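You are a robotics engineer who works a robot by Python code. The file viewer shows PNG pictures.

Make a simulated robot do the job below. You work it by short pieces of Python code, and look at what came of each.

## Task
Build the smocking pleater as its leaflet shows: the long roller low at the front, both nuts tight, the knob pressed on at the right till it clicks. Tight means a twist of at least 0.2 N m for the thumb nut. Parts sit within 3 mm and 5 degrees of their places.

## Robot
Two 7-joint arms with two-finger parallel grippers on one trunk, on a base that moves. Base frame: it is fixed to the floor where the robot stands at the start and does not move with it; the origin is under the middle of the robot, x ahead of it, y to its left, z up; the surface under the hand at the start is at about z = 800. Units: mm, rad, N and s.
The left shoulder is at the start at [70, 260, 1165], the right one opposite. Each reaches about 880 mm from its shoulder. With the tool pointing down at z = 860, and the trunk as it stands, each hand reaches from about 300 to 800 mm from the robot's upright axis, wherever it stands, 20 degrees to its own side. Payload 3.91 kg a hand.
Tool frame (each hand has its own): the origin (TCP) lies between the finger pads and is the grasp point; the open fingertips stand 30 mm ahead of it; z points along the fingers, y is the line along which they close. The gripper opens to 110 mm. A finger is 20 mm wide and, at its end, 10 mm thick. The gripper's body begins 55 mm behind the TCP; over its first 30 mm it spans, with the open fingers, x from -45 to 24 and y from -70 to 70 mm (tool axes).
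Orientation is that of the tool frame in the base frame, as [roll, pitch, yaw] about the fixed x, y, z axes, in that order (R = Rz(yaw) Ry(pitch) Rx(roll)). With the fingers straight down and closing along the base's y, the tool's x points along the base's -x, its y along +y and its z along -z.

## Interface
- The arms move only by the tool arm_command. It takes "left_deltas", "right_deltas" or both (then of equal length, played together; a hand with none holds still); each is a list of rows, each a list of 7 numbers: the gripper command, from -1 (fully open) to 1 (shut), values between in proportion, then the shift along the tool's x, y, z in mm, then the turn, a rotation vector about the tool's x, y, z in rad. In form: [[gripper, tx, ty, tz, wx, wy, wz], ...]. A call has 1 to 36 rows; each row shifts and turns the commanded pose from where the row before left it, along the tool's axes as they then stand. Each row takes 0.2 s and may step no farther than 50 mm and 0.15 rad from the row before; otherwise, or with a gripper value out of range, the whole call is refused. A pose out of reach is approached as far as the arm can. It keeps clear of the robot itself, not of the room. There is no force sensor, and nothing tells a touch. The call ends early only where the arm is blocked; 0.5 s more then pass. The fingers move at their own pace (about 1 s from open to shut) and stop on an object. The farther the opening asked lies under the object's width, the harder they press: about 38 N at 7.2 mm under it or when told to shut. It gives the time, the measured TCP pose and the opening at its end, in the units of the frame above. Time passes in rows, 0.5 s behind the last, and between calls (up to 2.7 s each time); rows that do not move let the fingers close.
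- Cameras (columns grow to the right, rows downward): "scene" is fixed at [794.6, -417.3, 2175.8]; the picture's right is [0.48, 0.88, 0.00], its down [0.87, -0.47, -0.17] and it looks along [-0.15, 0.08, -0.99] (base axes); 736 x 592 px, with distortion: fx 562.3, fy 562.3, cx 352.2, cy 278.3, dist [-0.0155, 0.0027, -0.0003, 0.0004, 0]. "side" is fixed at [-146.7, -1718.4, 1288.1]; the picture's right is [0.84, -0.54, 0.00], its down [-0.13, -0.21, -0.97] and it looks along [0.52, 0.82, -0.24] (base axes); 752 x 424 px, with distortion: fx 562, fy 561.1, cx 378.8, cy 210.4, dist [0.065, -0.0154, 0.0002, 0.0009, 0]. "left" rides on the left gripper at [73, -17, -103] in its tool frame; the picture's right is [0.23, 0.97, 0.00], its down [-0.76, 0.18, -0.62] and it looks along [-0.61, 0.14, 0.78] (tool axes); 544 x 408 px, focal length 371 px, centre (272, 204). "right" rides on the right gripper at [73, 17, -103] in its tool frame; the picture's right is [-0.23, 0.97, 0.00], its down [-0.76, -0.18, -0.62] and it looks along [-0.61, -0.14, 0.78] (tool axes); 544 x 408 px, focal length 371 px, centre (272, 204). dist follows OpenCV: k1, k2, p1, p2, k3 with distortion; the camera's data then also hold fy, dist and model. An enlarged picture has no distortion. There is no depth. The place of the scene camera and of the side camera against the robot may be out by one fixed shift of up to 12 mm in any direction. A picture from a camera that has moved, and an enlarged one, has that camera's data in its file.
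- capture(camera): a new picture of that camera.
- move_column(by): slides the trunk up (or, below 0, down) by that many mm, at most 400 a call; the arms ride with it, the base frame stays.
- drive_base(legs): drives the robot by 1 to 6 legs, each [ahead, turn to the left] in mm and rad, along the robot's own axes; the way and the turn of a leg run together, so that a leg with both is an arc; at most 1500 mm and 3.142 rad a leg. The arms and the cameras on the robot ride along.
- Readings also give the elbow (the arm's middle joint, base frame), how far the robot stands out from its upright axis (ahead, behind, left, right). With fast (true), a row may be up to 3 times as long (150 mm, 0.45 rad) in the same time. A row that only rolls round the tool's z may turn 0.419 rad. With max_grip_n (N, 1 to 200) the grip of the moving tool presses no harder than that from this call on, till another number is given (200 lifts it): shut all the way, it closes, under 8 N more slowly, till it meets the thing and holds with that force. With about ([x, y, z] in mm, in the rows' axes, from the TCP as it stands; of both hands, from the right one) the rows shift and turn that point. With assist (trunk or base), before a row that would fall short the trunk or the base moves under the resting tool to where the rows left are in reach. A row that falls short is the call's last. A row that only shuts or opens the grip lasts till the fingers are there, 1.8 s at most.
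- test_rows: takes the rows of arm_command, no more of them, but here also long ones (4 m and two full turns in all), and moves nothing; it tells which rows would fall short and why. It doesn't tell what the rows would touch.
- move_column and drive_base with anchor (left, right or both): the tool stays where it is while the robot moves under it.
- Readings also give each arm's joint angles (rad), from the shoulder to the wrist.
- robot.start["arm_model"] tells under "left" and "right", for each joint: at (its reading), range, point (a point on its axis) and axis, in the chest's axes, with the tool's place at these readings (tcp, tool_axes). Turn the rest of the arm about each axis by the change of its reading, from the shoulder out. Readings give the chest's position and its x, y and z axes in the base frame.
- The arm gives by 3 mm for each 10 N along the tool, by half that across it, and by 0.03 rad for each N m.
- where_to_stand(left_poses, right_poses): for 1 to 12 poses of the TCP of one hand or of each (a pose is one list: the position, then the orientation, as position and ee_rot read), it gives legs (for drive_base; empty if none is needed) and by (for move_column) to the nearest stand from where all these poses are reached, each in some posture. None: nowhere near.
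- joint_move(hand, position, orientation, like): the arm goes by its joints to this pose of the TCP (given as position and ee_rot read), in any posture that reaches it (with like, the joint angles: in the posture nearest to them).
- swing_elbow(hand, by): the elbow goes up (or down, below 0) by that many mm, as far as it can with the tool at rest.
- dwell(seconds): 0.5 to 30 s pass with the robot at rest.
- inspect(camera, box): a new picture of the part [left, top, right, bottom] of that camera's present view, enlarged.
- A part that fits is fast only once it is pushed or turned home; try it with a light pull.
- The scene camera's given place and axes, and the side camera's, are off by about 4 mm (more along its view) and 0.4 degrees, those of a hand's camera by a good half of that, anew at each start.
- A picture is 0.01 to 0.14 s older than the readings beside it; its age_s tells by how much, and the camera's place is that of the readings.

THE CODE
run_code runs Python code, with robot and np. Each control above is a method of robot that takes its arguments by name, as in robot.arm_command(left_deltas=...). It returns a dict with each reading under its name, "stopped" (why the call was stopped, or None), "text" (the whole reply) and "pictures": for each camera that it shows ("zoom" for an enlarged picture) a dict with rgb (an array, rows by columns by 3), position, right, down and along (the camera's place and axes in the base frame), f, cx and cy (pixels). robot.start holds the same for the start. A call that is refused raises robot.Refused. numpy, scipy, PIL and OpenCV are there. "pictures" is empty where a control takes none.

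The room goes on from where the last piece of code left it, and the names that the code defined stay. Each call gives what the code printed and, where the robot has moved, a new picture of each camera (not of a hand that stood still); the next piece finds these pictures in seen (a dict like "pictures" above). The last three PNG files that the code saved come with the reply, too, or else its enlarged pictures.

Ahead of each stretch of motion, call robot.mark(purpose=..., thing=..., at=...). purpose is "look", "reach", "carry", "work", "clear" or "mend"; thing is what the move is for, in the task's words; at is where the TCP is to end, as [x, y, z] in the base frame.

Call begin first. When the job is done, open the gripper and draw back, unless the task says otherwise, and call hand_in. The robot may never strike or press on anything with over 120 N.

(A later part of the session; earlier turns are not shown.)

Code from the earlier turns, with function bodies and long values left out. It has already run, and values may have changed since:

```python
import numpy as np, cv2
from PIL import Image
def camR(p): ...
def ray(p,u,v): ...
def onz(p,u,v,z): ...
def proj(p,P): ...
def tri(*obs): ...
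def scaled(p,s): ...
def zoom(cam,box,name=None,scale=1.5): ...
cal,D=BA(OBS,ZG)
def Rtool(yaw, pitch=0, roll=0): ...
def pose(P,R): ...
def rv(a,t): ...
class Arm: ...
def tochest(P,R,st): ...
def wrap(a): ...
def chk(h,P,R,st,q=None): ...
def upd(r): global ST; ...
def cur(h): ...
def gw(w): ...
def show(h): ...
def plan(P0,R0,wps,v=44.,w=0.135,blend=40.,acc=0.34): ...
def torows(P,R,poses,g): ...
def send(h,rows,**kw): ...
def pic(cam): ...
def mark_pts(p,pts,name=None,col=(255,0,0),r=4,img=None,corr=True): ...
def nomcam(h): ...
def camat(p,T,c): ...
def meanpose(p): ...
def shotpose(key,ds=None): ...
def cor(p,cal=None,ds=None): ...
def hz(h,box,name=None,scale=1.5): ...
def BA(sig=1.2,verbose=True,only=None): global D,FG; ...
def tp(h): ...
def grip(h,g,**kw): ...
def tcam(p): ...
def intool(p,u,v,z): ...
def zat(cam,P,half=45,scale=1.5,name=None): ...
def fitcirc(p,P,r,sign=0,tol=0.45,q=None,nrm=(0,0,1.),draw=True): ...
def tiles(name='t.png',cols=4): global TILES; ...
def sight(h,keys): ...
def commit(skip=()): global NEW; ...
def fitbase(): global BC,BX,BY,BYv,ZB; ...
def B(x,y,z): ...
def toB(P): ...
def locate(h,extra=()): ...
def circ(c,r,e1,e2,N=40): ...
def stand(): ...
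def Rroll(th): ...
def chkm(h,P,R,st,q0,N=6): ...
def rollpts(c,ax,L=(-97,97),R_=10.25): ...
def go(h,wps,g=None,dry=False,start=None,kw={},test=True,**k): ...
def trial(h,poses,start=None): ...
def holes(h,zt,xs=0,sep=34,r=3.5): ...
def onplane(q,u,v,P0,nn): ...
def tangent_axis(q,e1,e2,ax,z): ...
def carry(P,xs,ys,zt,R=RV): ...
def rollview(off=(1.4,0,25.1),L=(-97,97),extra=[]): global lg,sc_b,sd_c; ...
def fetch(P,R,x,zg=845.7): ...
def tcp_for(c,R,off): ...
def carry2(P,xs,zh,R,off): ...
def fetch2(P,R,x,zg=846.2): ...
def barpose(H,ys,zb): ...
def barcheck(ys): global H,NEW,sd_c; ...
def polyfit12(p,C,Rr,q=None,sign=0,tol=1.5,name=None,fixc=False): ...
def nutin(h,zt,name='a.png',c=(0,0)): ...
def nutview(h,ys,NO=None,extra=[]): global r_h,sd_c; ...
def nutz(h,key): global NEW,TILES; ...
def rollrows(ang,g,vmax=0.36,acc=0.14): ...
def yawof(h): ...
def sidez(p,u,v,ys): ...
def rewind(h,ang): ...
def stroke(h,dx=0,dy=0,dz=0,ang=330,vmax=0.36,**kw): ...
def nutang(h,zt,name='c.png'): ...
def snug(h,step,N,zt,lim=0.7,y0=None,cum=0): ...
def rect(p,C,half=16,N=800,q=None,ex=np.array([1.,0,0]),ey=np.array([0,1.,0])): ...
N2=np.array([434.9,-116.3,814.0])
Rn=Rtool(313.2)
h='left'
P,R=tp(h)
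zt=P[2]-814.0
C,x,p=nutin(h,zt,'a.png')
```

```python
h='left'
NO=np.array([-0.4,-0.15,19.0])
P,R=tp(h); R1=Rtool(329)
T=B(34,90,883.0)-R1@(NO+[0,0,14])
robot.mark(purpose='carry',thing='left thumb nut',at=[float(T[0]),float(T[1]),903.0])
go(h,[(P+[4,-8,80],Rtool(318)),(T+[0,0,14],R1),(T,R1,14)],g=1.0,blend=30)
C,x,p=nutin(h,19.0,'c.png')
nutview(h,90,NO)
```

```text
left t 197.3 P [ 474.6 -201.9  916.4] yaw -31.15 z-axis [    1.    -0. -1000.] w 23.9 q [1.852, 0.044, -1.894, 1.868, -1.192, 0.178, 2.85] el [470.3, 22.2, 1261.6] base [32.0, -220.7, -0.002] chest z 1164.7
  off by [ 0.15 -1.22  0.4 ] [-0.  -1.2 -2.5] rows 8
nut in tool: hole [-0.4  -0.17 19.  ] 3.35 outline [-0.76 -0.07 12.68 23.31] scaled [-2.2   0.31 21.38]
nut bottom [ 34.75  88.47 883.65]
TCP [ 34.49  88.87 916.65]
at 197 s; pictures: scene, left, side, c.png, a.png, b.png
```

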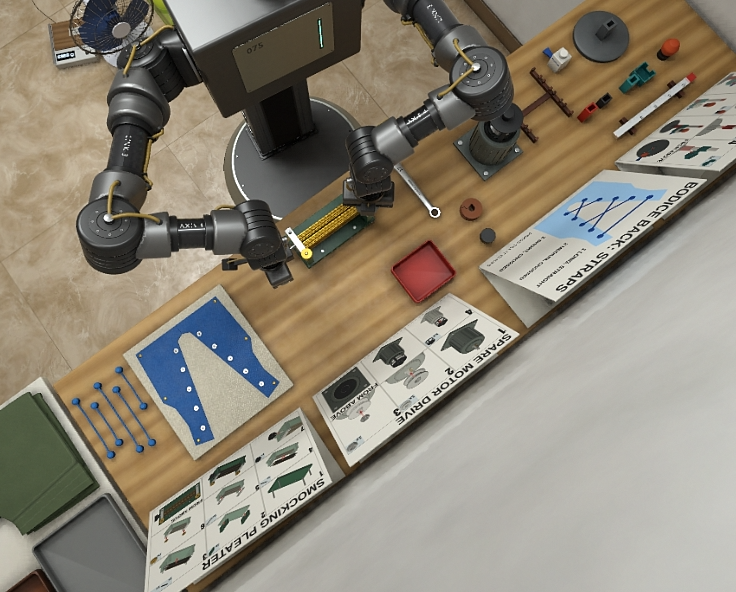

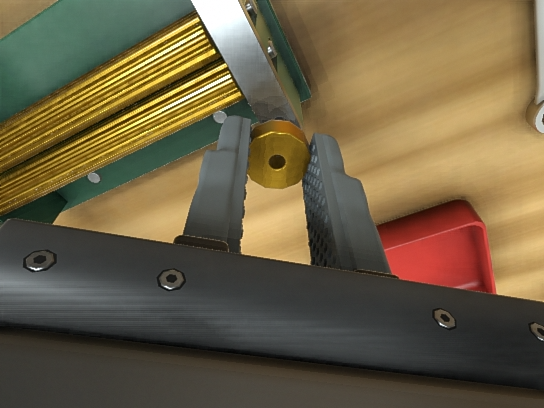

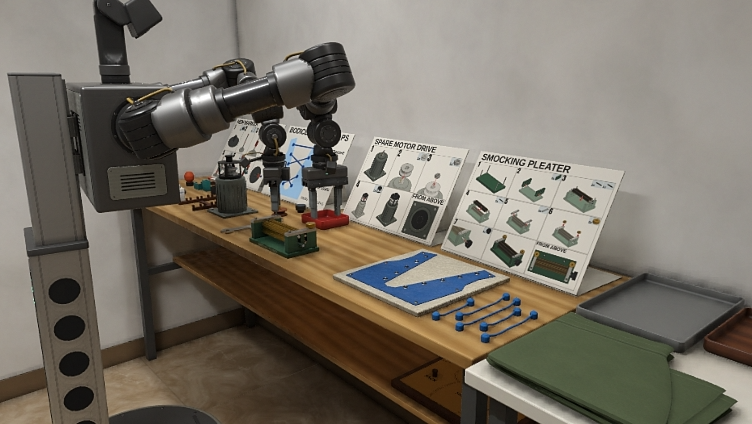

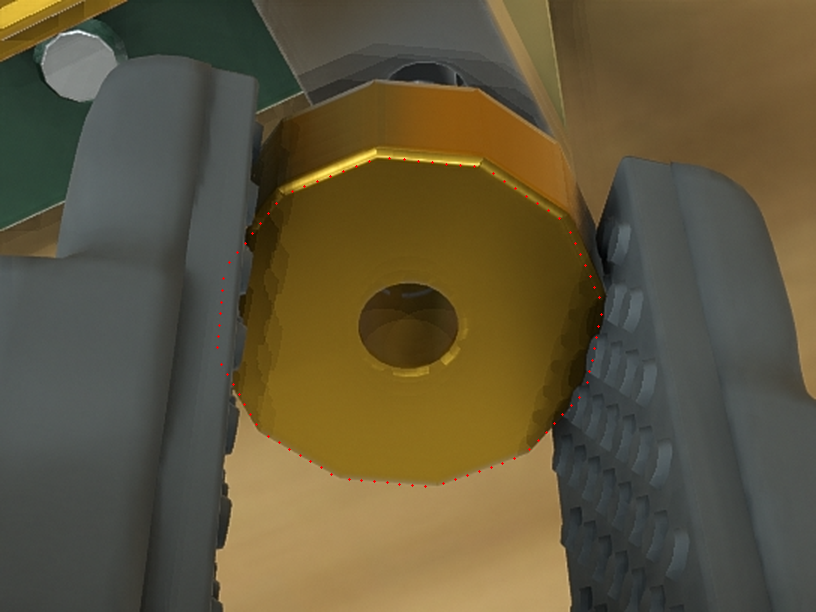

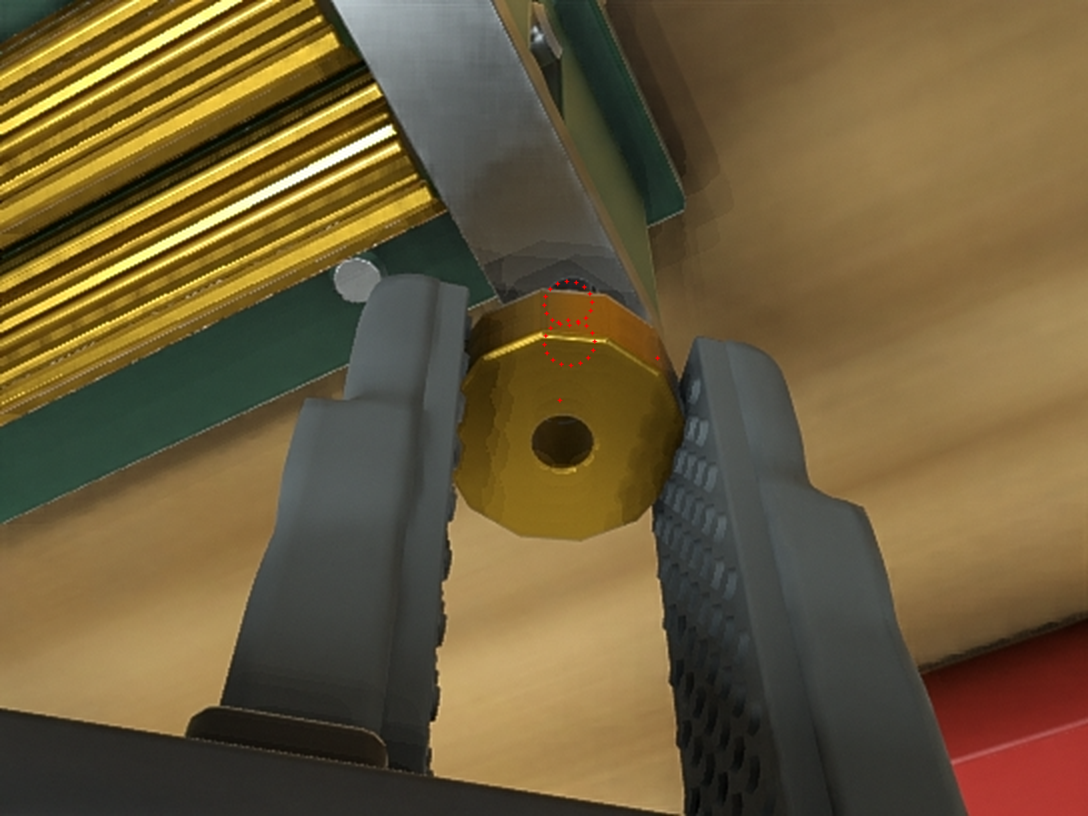

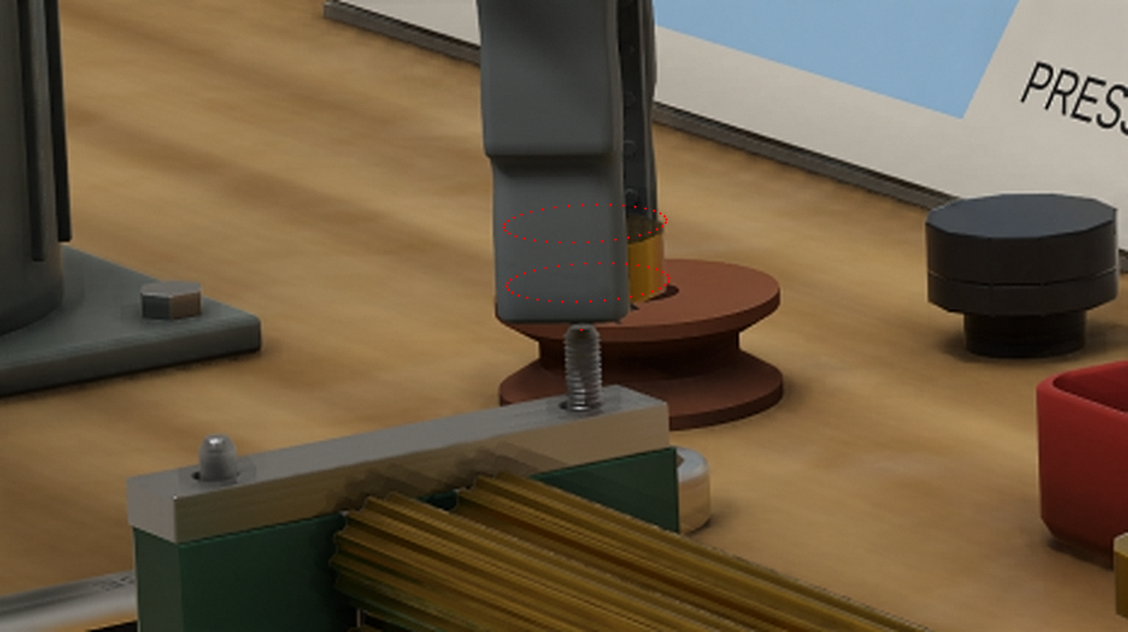

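```python
h='left'; NEW=[]; TILES=[]
sight(h,['sL','sR']); P,R=locate(h); 
print('nut bottom',toB(P+R@(NO+[0,0,14])),'TCP',toB(P),R[:,2])
p=zat(h,B(34,90,867),half=45,scale=2)
mark_pts(p,circ(B(34,90,867.0),3.35,BX,BYv,24)+[B(x,90+s*7,867) for x in np.arange(10,46.1,3) for s in(-1,1)]+[B(x,90+s*8,867) for x in np.arange(10,46.1,3) for s in(-1,1)],'a.png',r=1)
try: tiles()
except Exception as e: print(e)
```

```text
left sL shift [1.02 0.12 0.  ] r 3.92
left sR shift [ 0.88 -0.15  0.  ] r 3.97
shot fix [-0.75 -0.22 -0.46 -0.05  0.26  0.41] res 0.8999999999999999
nut bottom [ 33.97  88.36 883.2 ] TCP [ 33.71  88.76 916.2 ] [ 0. -0. -1.]
at 197 s; pictures: a.png, t.png
```

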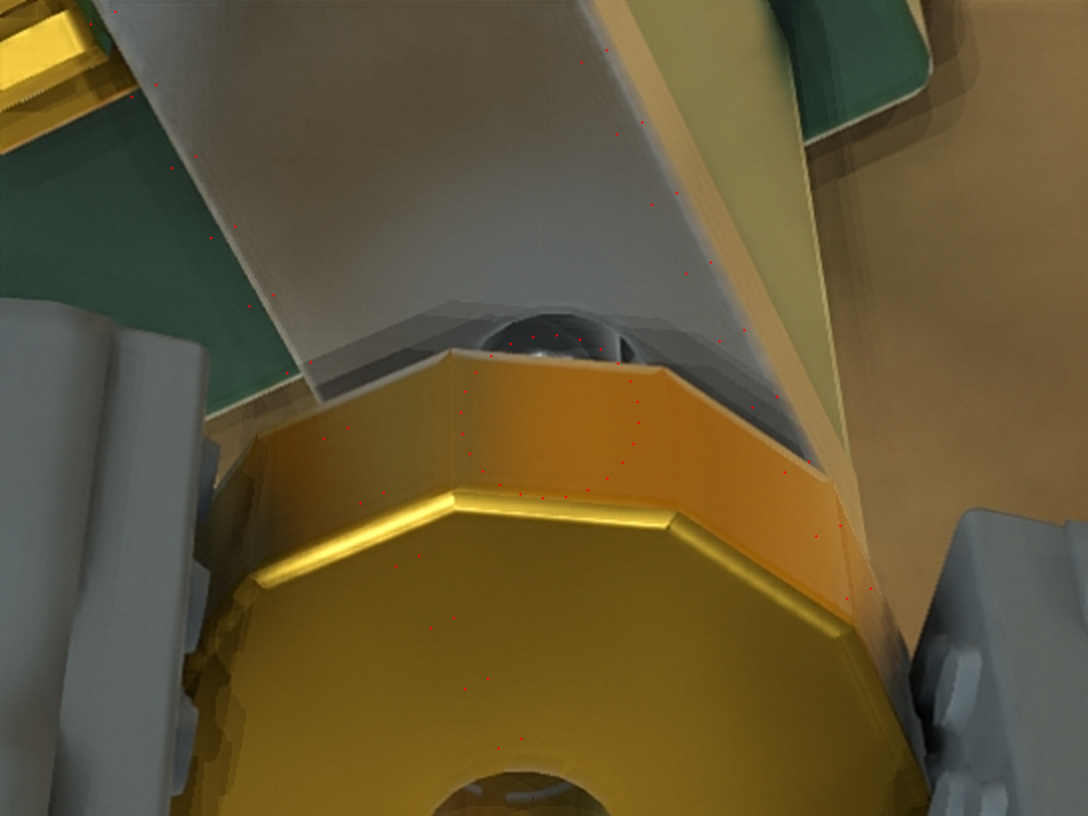

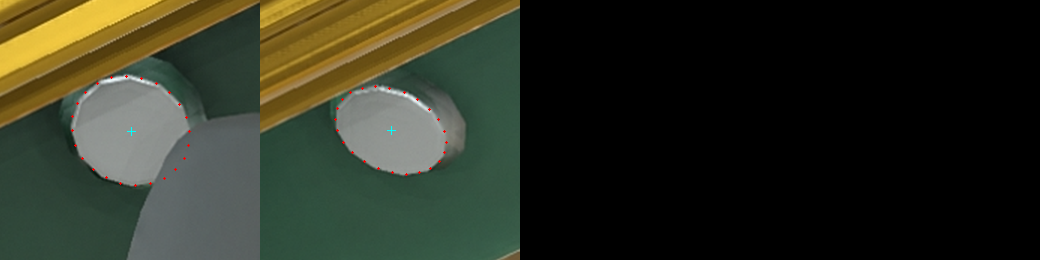

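```python
h='left'; P,R=tp(h)
d=R.T@(1.7*BYv+0.0*BX)
rows=[[1.,d[0],d[1],1.0,0,0,0],[1.,0,0,1.5,0,0,0],[1.,0,0,2.5,0,0,0],[1.,0,0,3,0,0,0],[1.,0,0,2.5,0,0,0],[1.,0,0,1.5,0,0,0]]
send(h,rows); show(h)
NEW=[]; TILES=[]
sight(h,['sL','sR']); P,R=locate(h); NEW=[]; TILES=[]
C,x,p=nutin(h,19.0,'c.png')
nutview(h,90,NO)
```

```text
left t 198.8 P [ 475.2 -199.3  905.1] yaw -31.15 z-axis [    2.    -3. -1000.] w 23.9 q [1.829, 0.045, -1.906, 1.869, -1.187, 0.152, 2.847] el [472.5, 23.6, 1253.1] base [32.0, -220.7, -0.002] chest z 1164.6
left sL shift [1.04 0.97 0.  ] r 3.88
left sR shift [0.83 0.87 0.  ] r 3.95
shot fix [-0.87 -0.96 -0.19 -0.37  0.23  0.47] res 1.0499999999999998
nut in tool: hole [-0.43 -0.19 19.  ] 3.33 outline [-0.77 -0.21 12.56 23.64] scaled [-2.9   0.34 22.51]
nut bottom [ 33.78  89.93 871.46]
TCP [ 33.53  90.41 904.46]
at 199 s; pictures: scene, left, side, c.png, a.png, b.png
```

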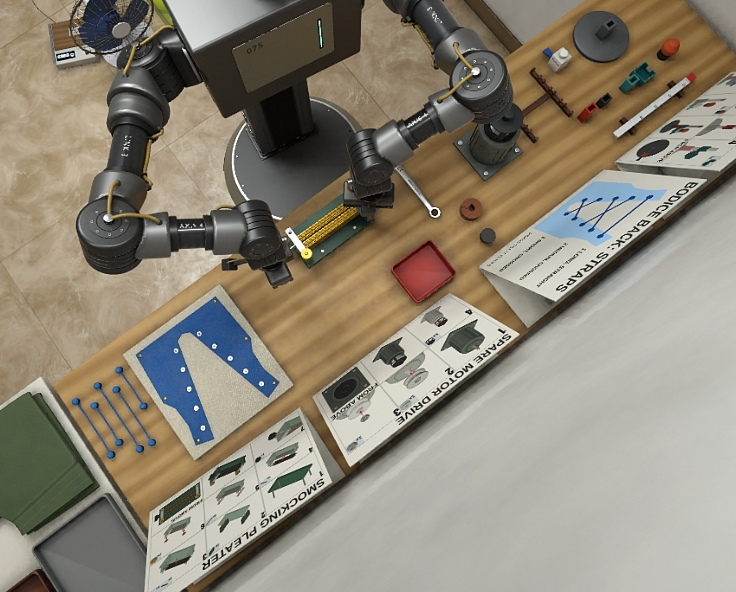

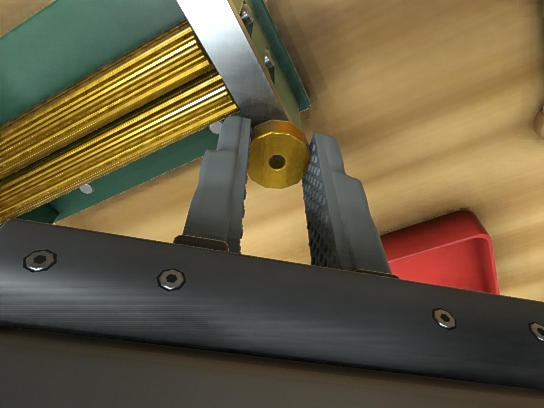

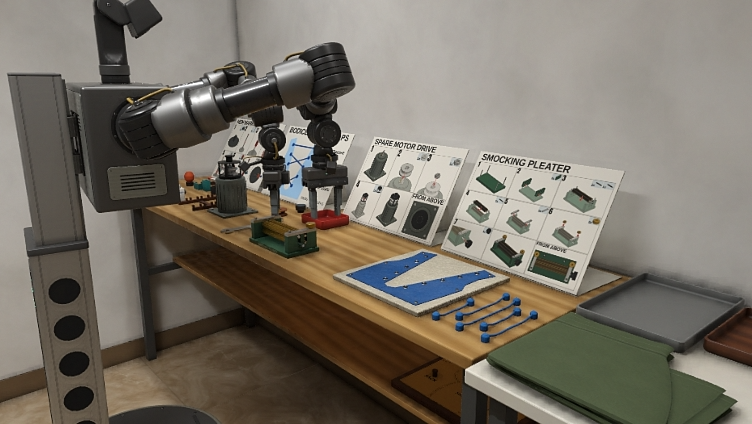

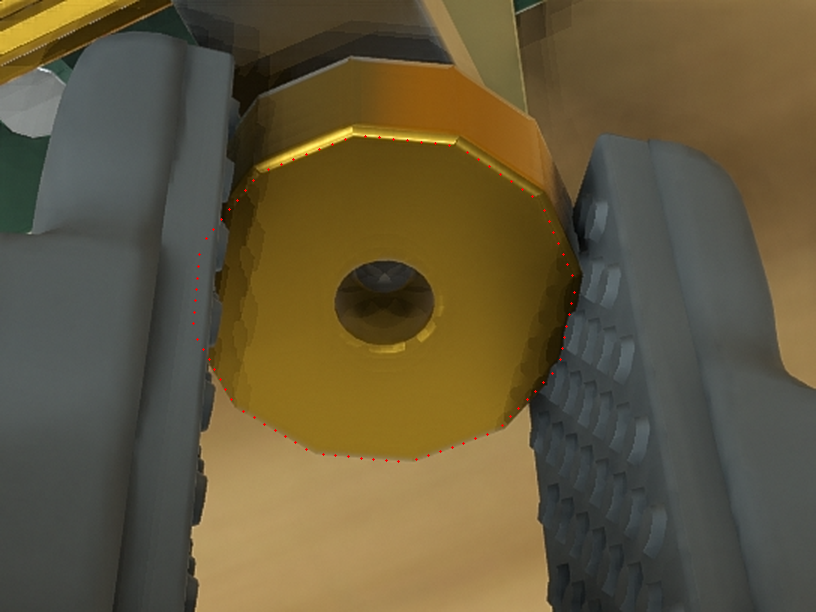

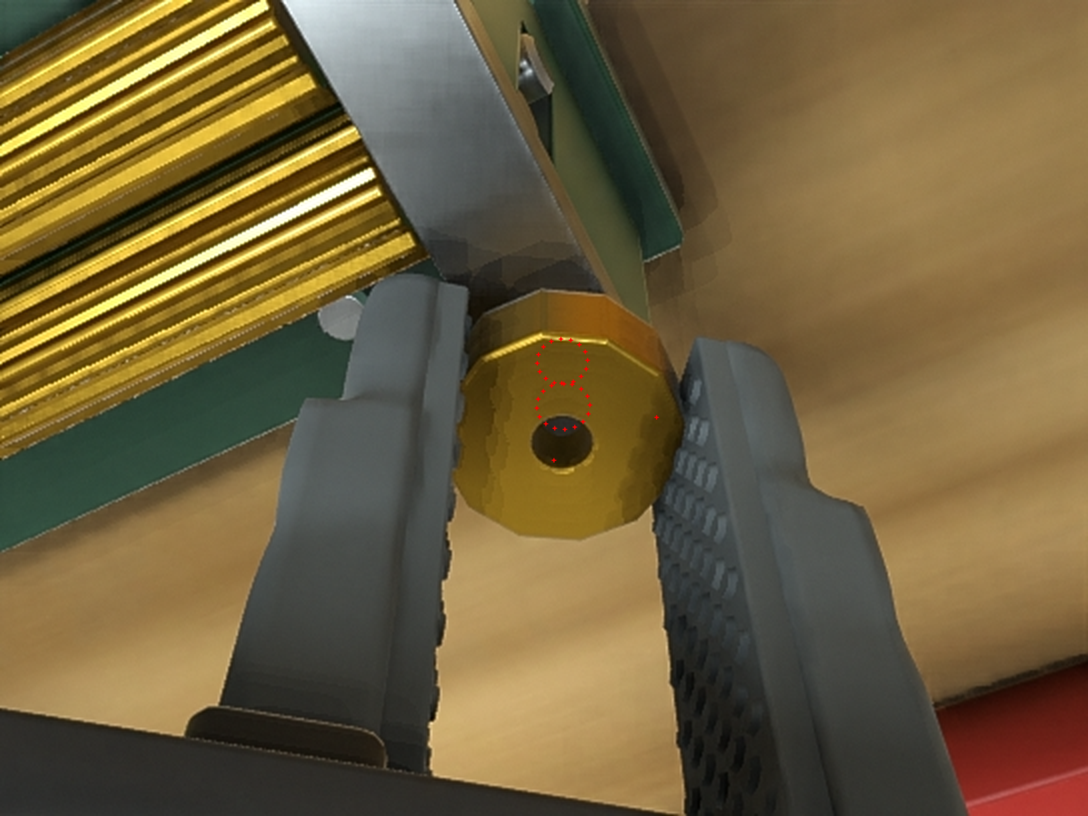

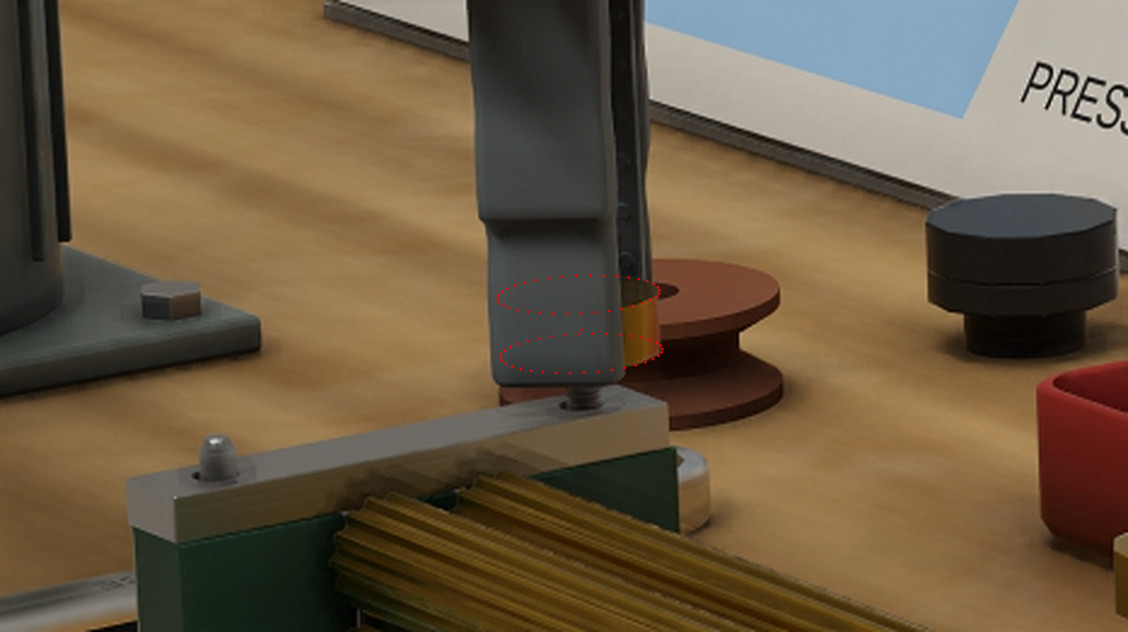

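```python
h='left'; P,R=tp(h)
robot.mark(purpose='work',thing='left thumb nut',at=[float(P[0]),float(P[1]),902.0])
rows=[[1.,0,0,1.6,0,0,0]]+rollrows(np.radians(325),1.0,vmax=0.36)
for r_ in rows[1:]: r_[3]=0.6/(len(rows)-1)
print(robot.test_rows(left_deltas=rows)['text'])
ya=yawof(h); send(h,rows); show(h); print('turned',(ya-yawof(h))%360)
nutang(h,19.0); nutview(h,90,NO)
```

```text
every row is in reach
left t 203.0 P [ 474.9 -200.1  903.4] yaw 3.93 z-axis [   -4.    -6. -1000.] w 23.9 q [2.058, -0.08, -2.255, 1.902, -0.747, 0.253, -2.717] el [438.8, -18.9, 1323.7] base [32.0, -220.7, -0.002] chest z 1165.8
turned 324.9243656186898
nut angle in tool 22.5, in room 11.4; centre [-0.73 -0.27 12.57] q7 -2.717 w 23.9
nut bottom [ 34.38  90.21 870.97]
TCP [ 34.09  90.54 903.97]
at 203 s; pictures: scene, left, side, c.png, a.png, b.png
```

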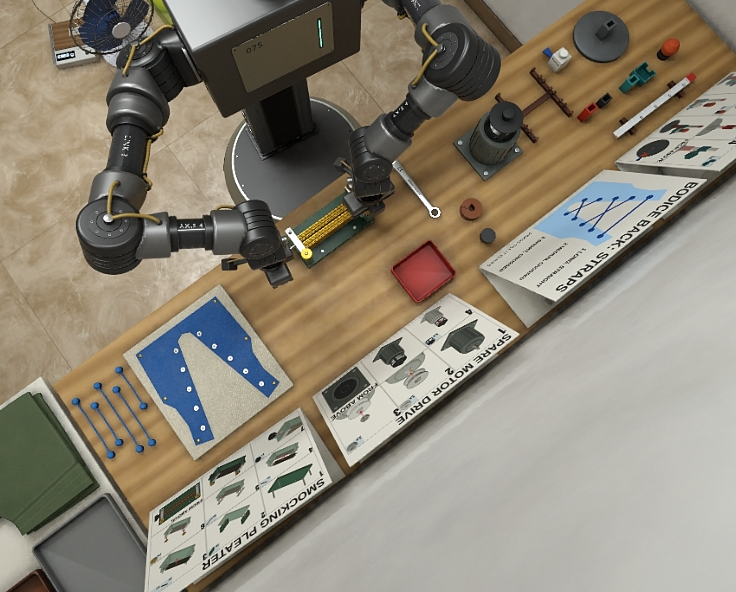

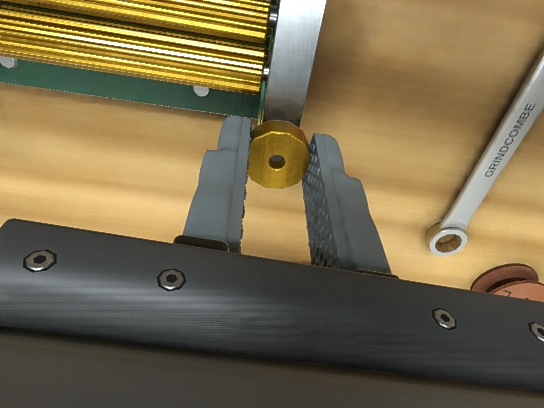

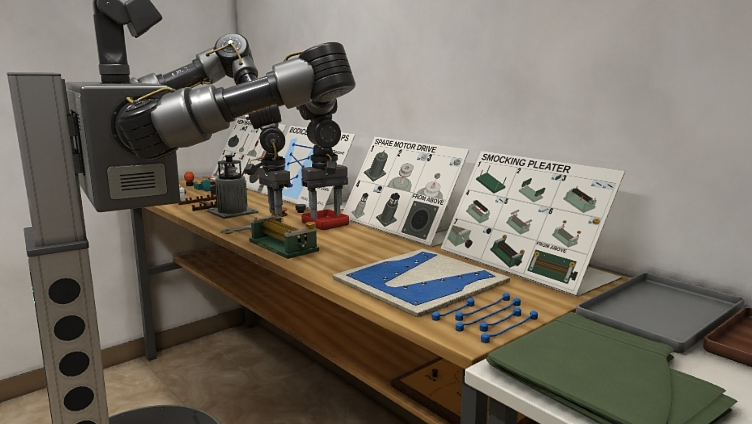

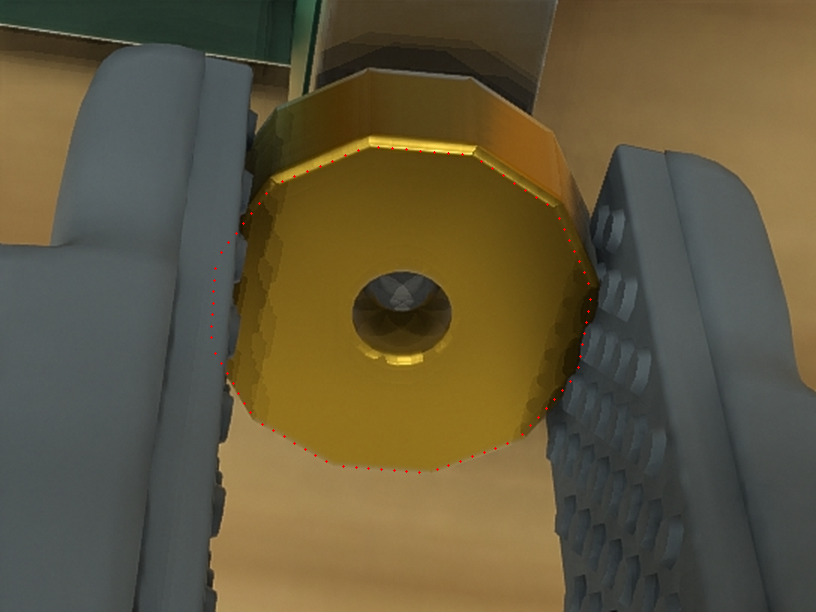

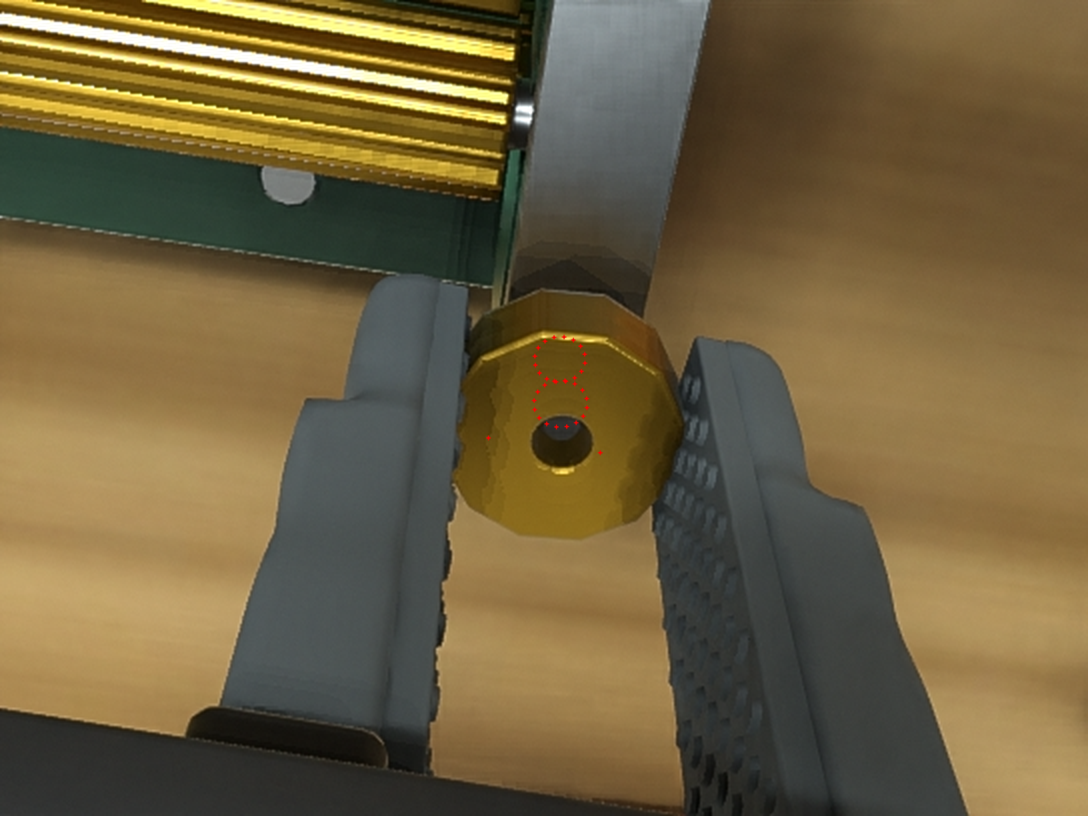

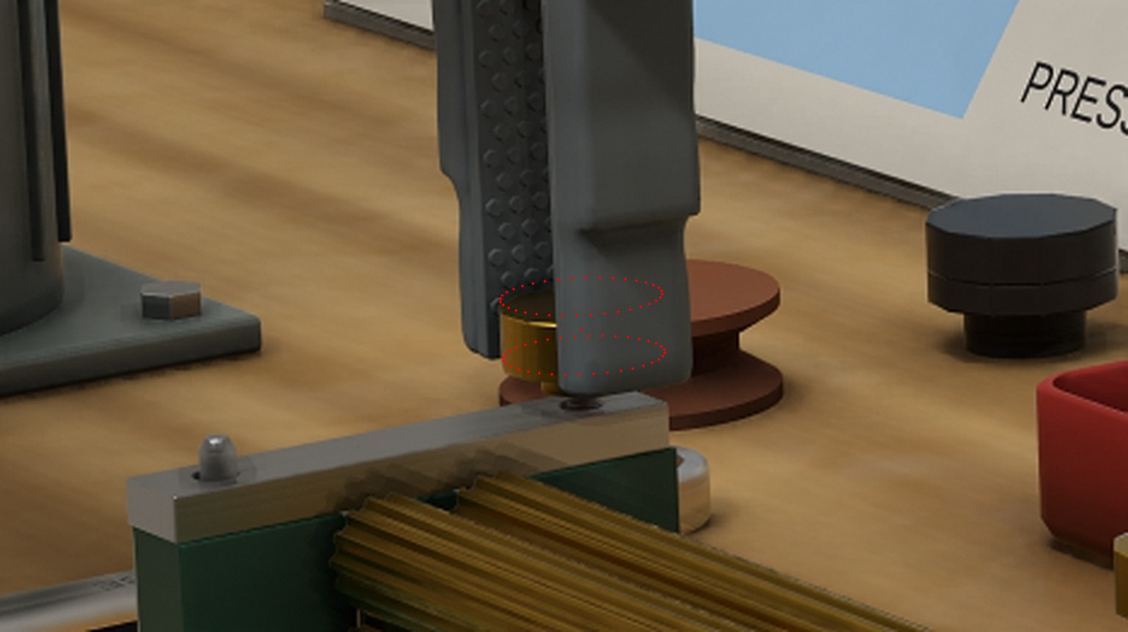

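```python
h='left'
rewind(h,315)
P,R=tp(h); print(toB(P))
C,x,p=nutin(h,P[2]-884.4,'c.png')
nutview(h,90)
```

```text
left t 206.8 P [ 473.9 -199.8  903. ] yaw -40.94 z-axis [    3.    -3. -1000.] w 36.0 q [1.794, 0.056, -1.862, 1.861, -1.239, 0.133, 2.66] el [472.0, 28.7, 1242.2] base [32.0, -220.7, -0.002] chest z 1164.3
[ 33.36  91.32 903.  ]
nut in tool: hole [-1.06 -0.31 18.6 ] 3.34 outline [-1.02 -0.32 12.94  7.06] scaled [-0.92 -0.35 18.43]
TCP [ 33.74  91.14 903.41]
at 207 s; pictures: scene, left, side, c.png, a.png, b.png
```

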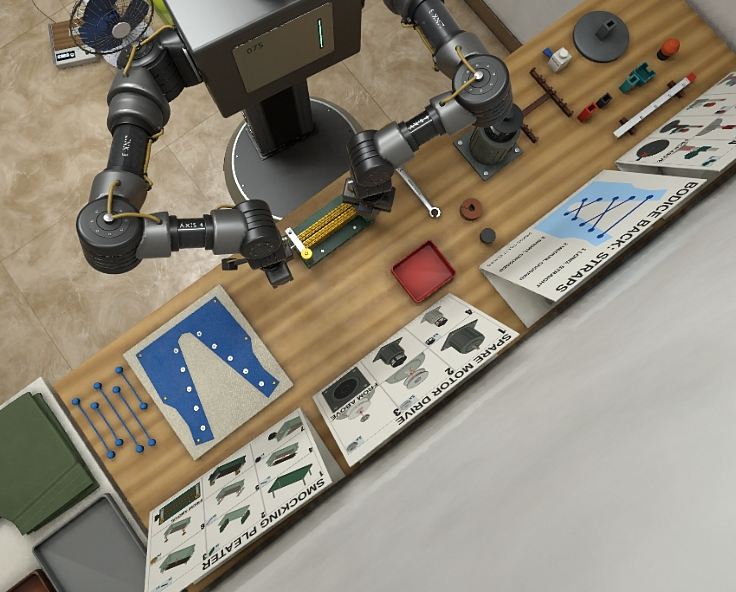

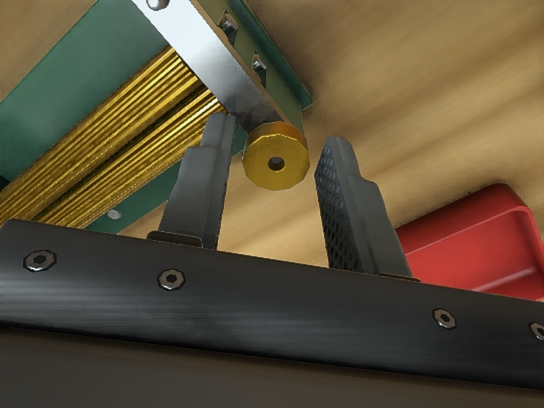

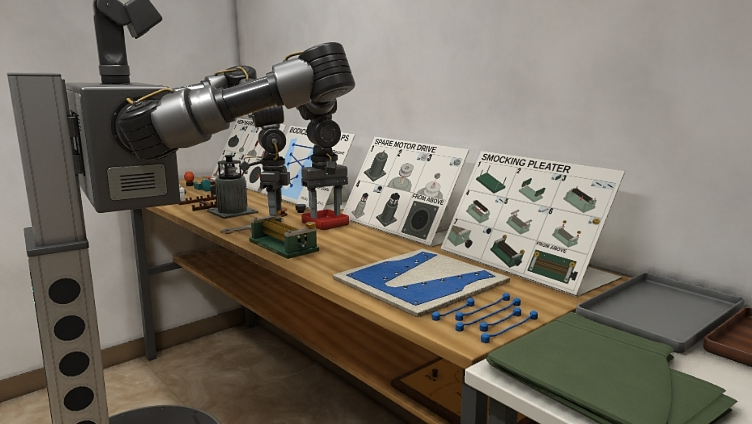

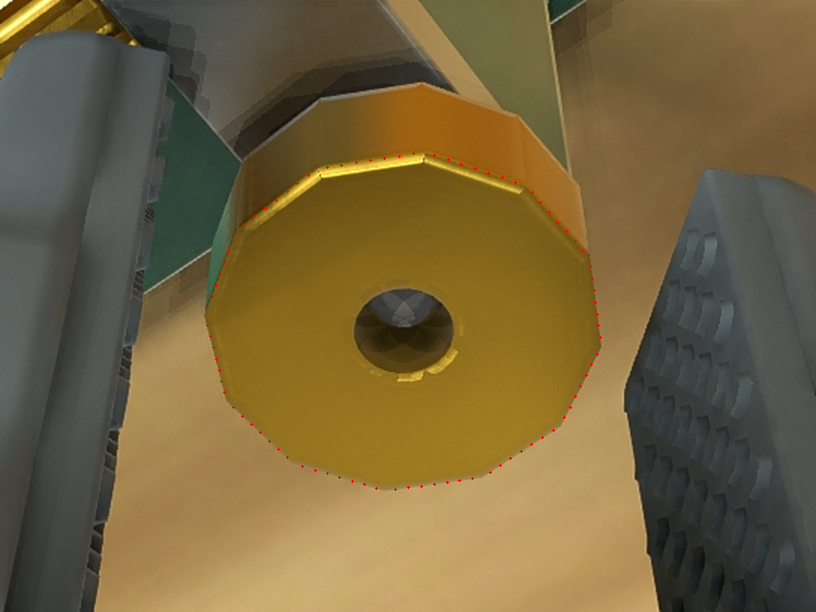

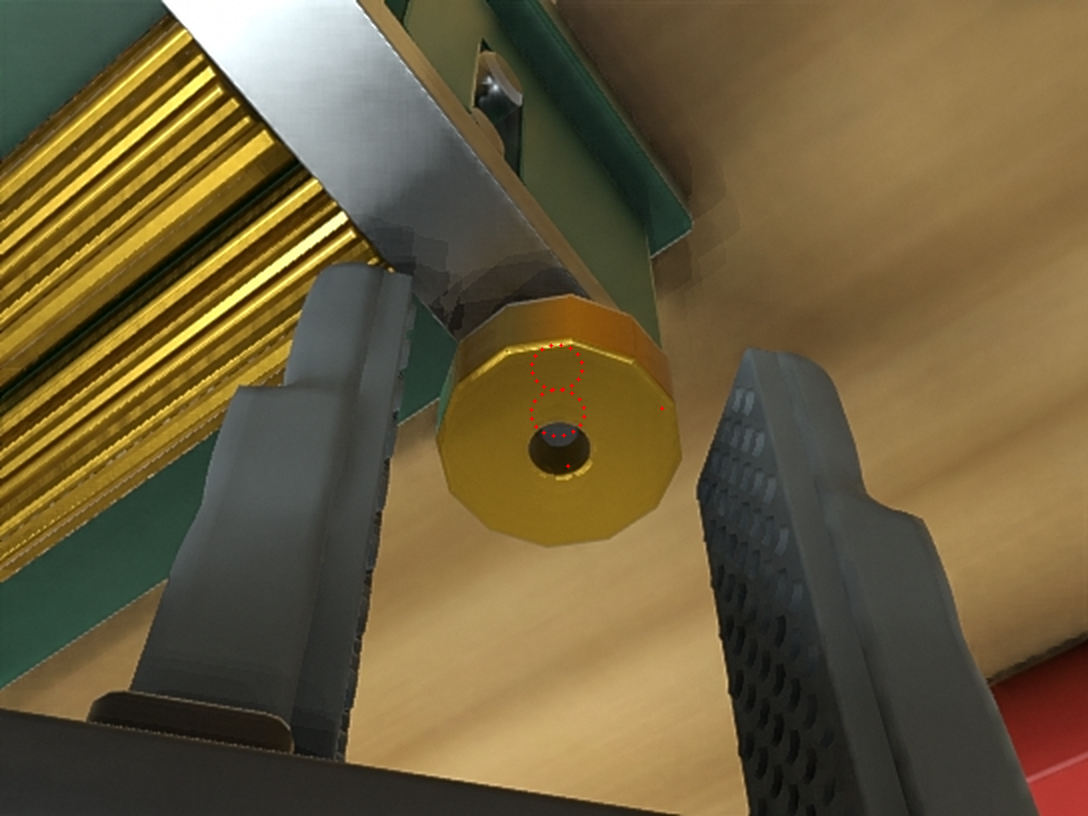

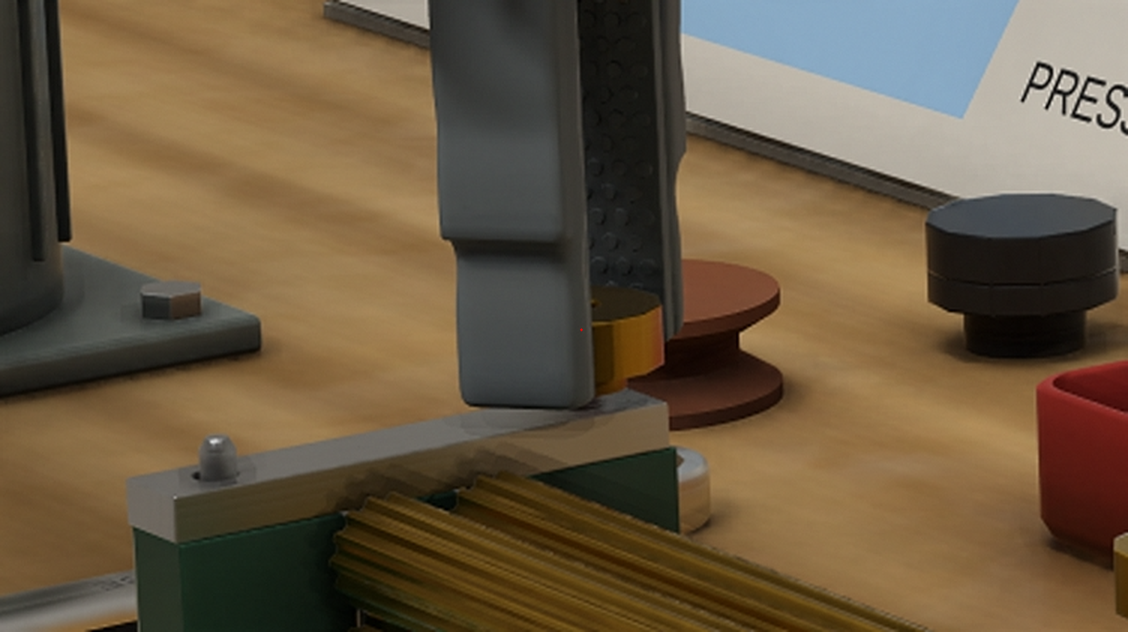

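```python
h='left'
def strk(h,dx,dy,dz,ang,sink=0.8):
    rr=rollrows(np.radians(ang),1.0,vmax=0.36)
    for r_ in rr: r_[3]=sink/len(rr)
    rows=[[1.,dx,dy,dz,0,0,0],[1.,0,0,0,0,0,0]]+rr
    ya=yawof(h); r=send(h,rows); show(h); print('turned',(ya-yawof(h))%360); return r
r=strk(h,-0.6,-0.2,0.0,320)
a=nutang(h,18.8); TOT=645
if not r.get('stopped'):
    rewind(h,315); P,R=tp(h)
    C,x,p=nutin(h,P[2]-883.3,'c.png'); nutview(h,90)
```

```text
left t 212.0 P [ 473.8 -201.9  902.2] yaw -1.41 z-axis [   -6.    -6. -1000.] w 24.0 q [2.072, -0.093, -2.281, 1.904, -0.71, 0.258, -2.803] el [437.5, -23.8, 1326.9] base [32.0, -220.7, -0.002] chest z 1166.6
turned 320.4659121359732
nut angle in tool 8.1, in room 20.4; centre [-1.93 -0.11 12.67] q7 -2.803 w 24.0
left t 216.1 P [ 472.5 -200.   902.9] yaw -45.81 z-axis [   -1.     0. -1000.] w 35.9 q [1.808, 0.047, -1.895, 1.862, -1.204, 0.14, 2.58] el [471.0, 24.1, 1245.2] base [32.0, -220.7, -0.002] chest z 1167.6
nut in tool: hole [-1.56  0.28 19.6 ] 3.36 outline [-1.51  0.28 12.99 23.21] scaled [-1.12  0.17 18.96]
TCP [ 32.53  91.1  902.48]
at 216 s; pictures: scene, left, side, c.png, a.png, b.png
```

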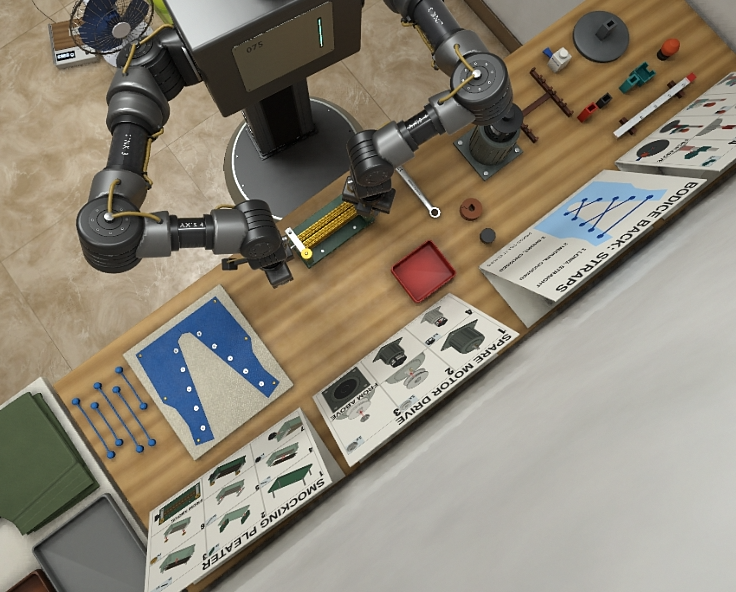

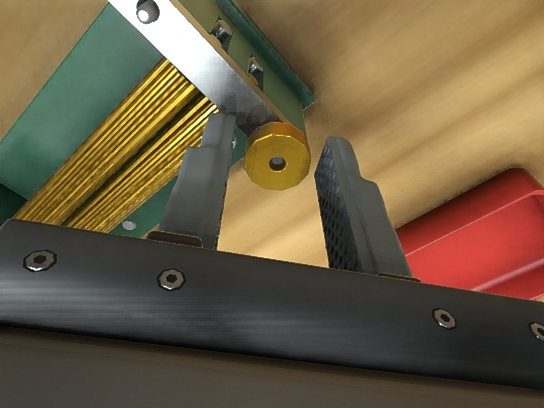

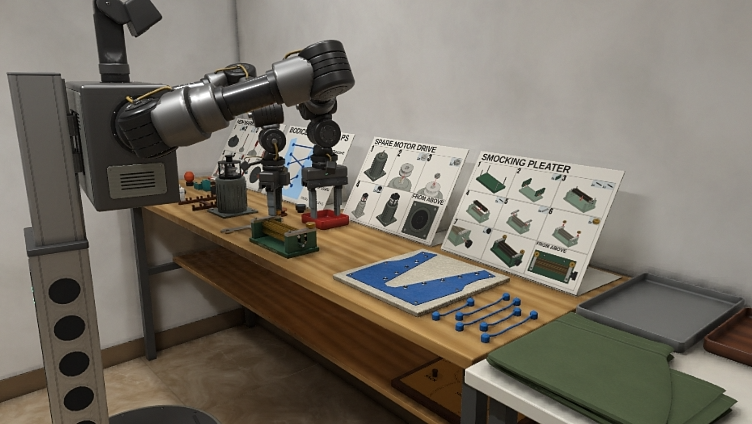

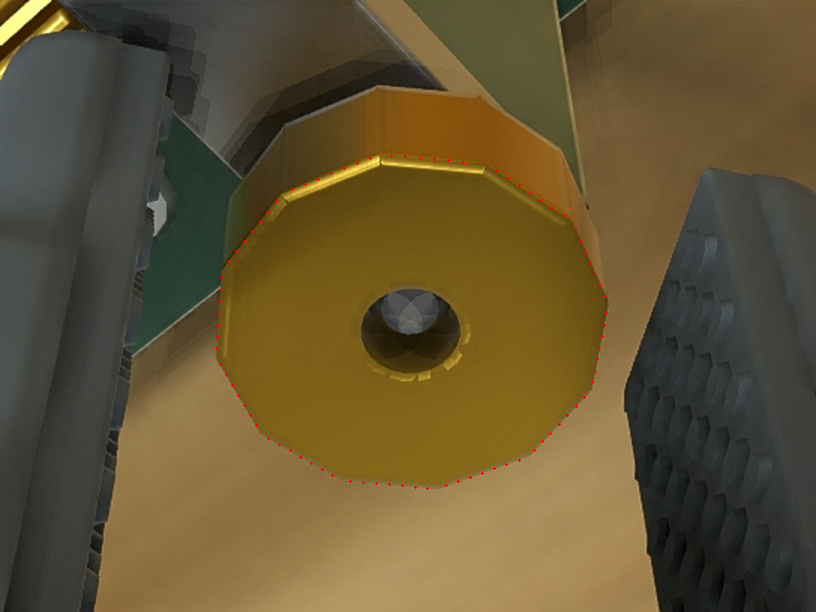

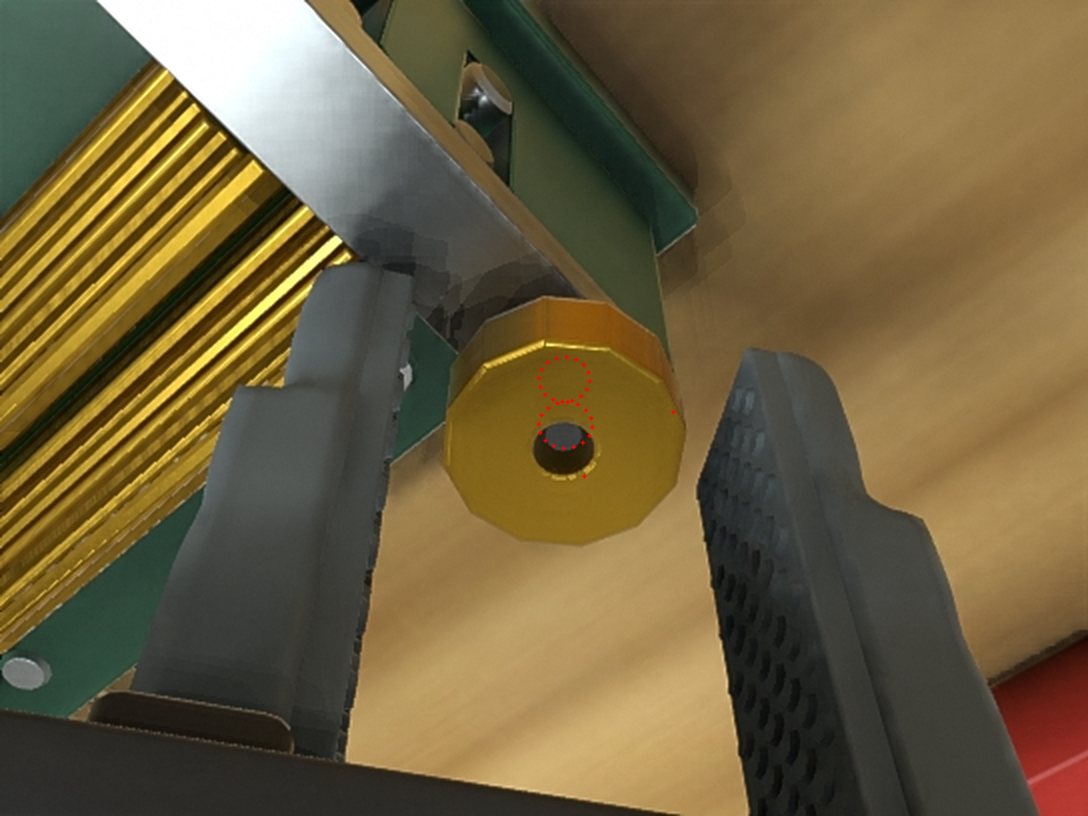

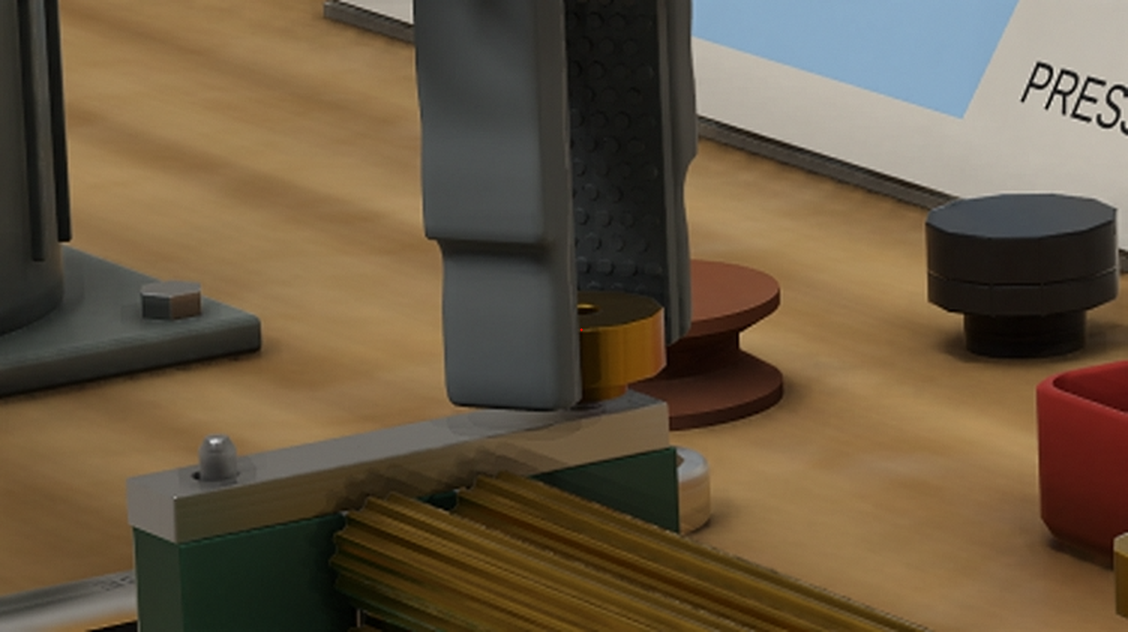

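```python
h='left'
r=strk(h,-1.1,0.2,0.3,315)
a=nutang(h,19.2); TOT+=315
if not r.get('stopped'):
    rewind(h,315); P,R=tp(h)
    C,x,p=nutin(h,P[2]-882.2,'c.png'); nutview(h,90)
```

```text
left t 220.3 P [ 474.1 -200.2  903.6] yaw -1.18 z-axis [   -3.     2. -1000.] w 24.3 q [2.058, -0.087, -2.264, 1.895, -0.74, 0.257, -2.81] el [445.2, -21.8, 1325.6] base [31.9, -220.7, -0.002] chest z 1166.6
turned 315.36658775930886
nut angle in tool 22.6, in room 6.2; centre [-0.25 -0.2  12.93] q7 -2.81 w 24.3
left t 224.6 P [ 474.2 -199.9  903.5] yaw -45.99 z-axis [    1.    -5. -1000.] w 36.1 q [1.787, 0.054, -1.862, 1.854, -1.241, 0.131, 2.567] el [473.6, 27.4, 1235.6] base [32.0, -220.7, -0.002] chest z 1166.5
nut in tool: hole [-1.42  0.37 21.3 ] 3.4 outline [-1.38  0.37 13.17  7.39] scaled [ 0.06 -0.02 18.89]
TCP [ 34.09  90.42 903.05]
at 225 s; pictures: scene, side, c.png, a.png, b.png
```

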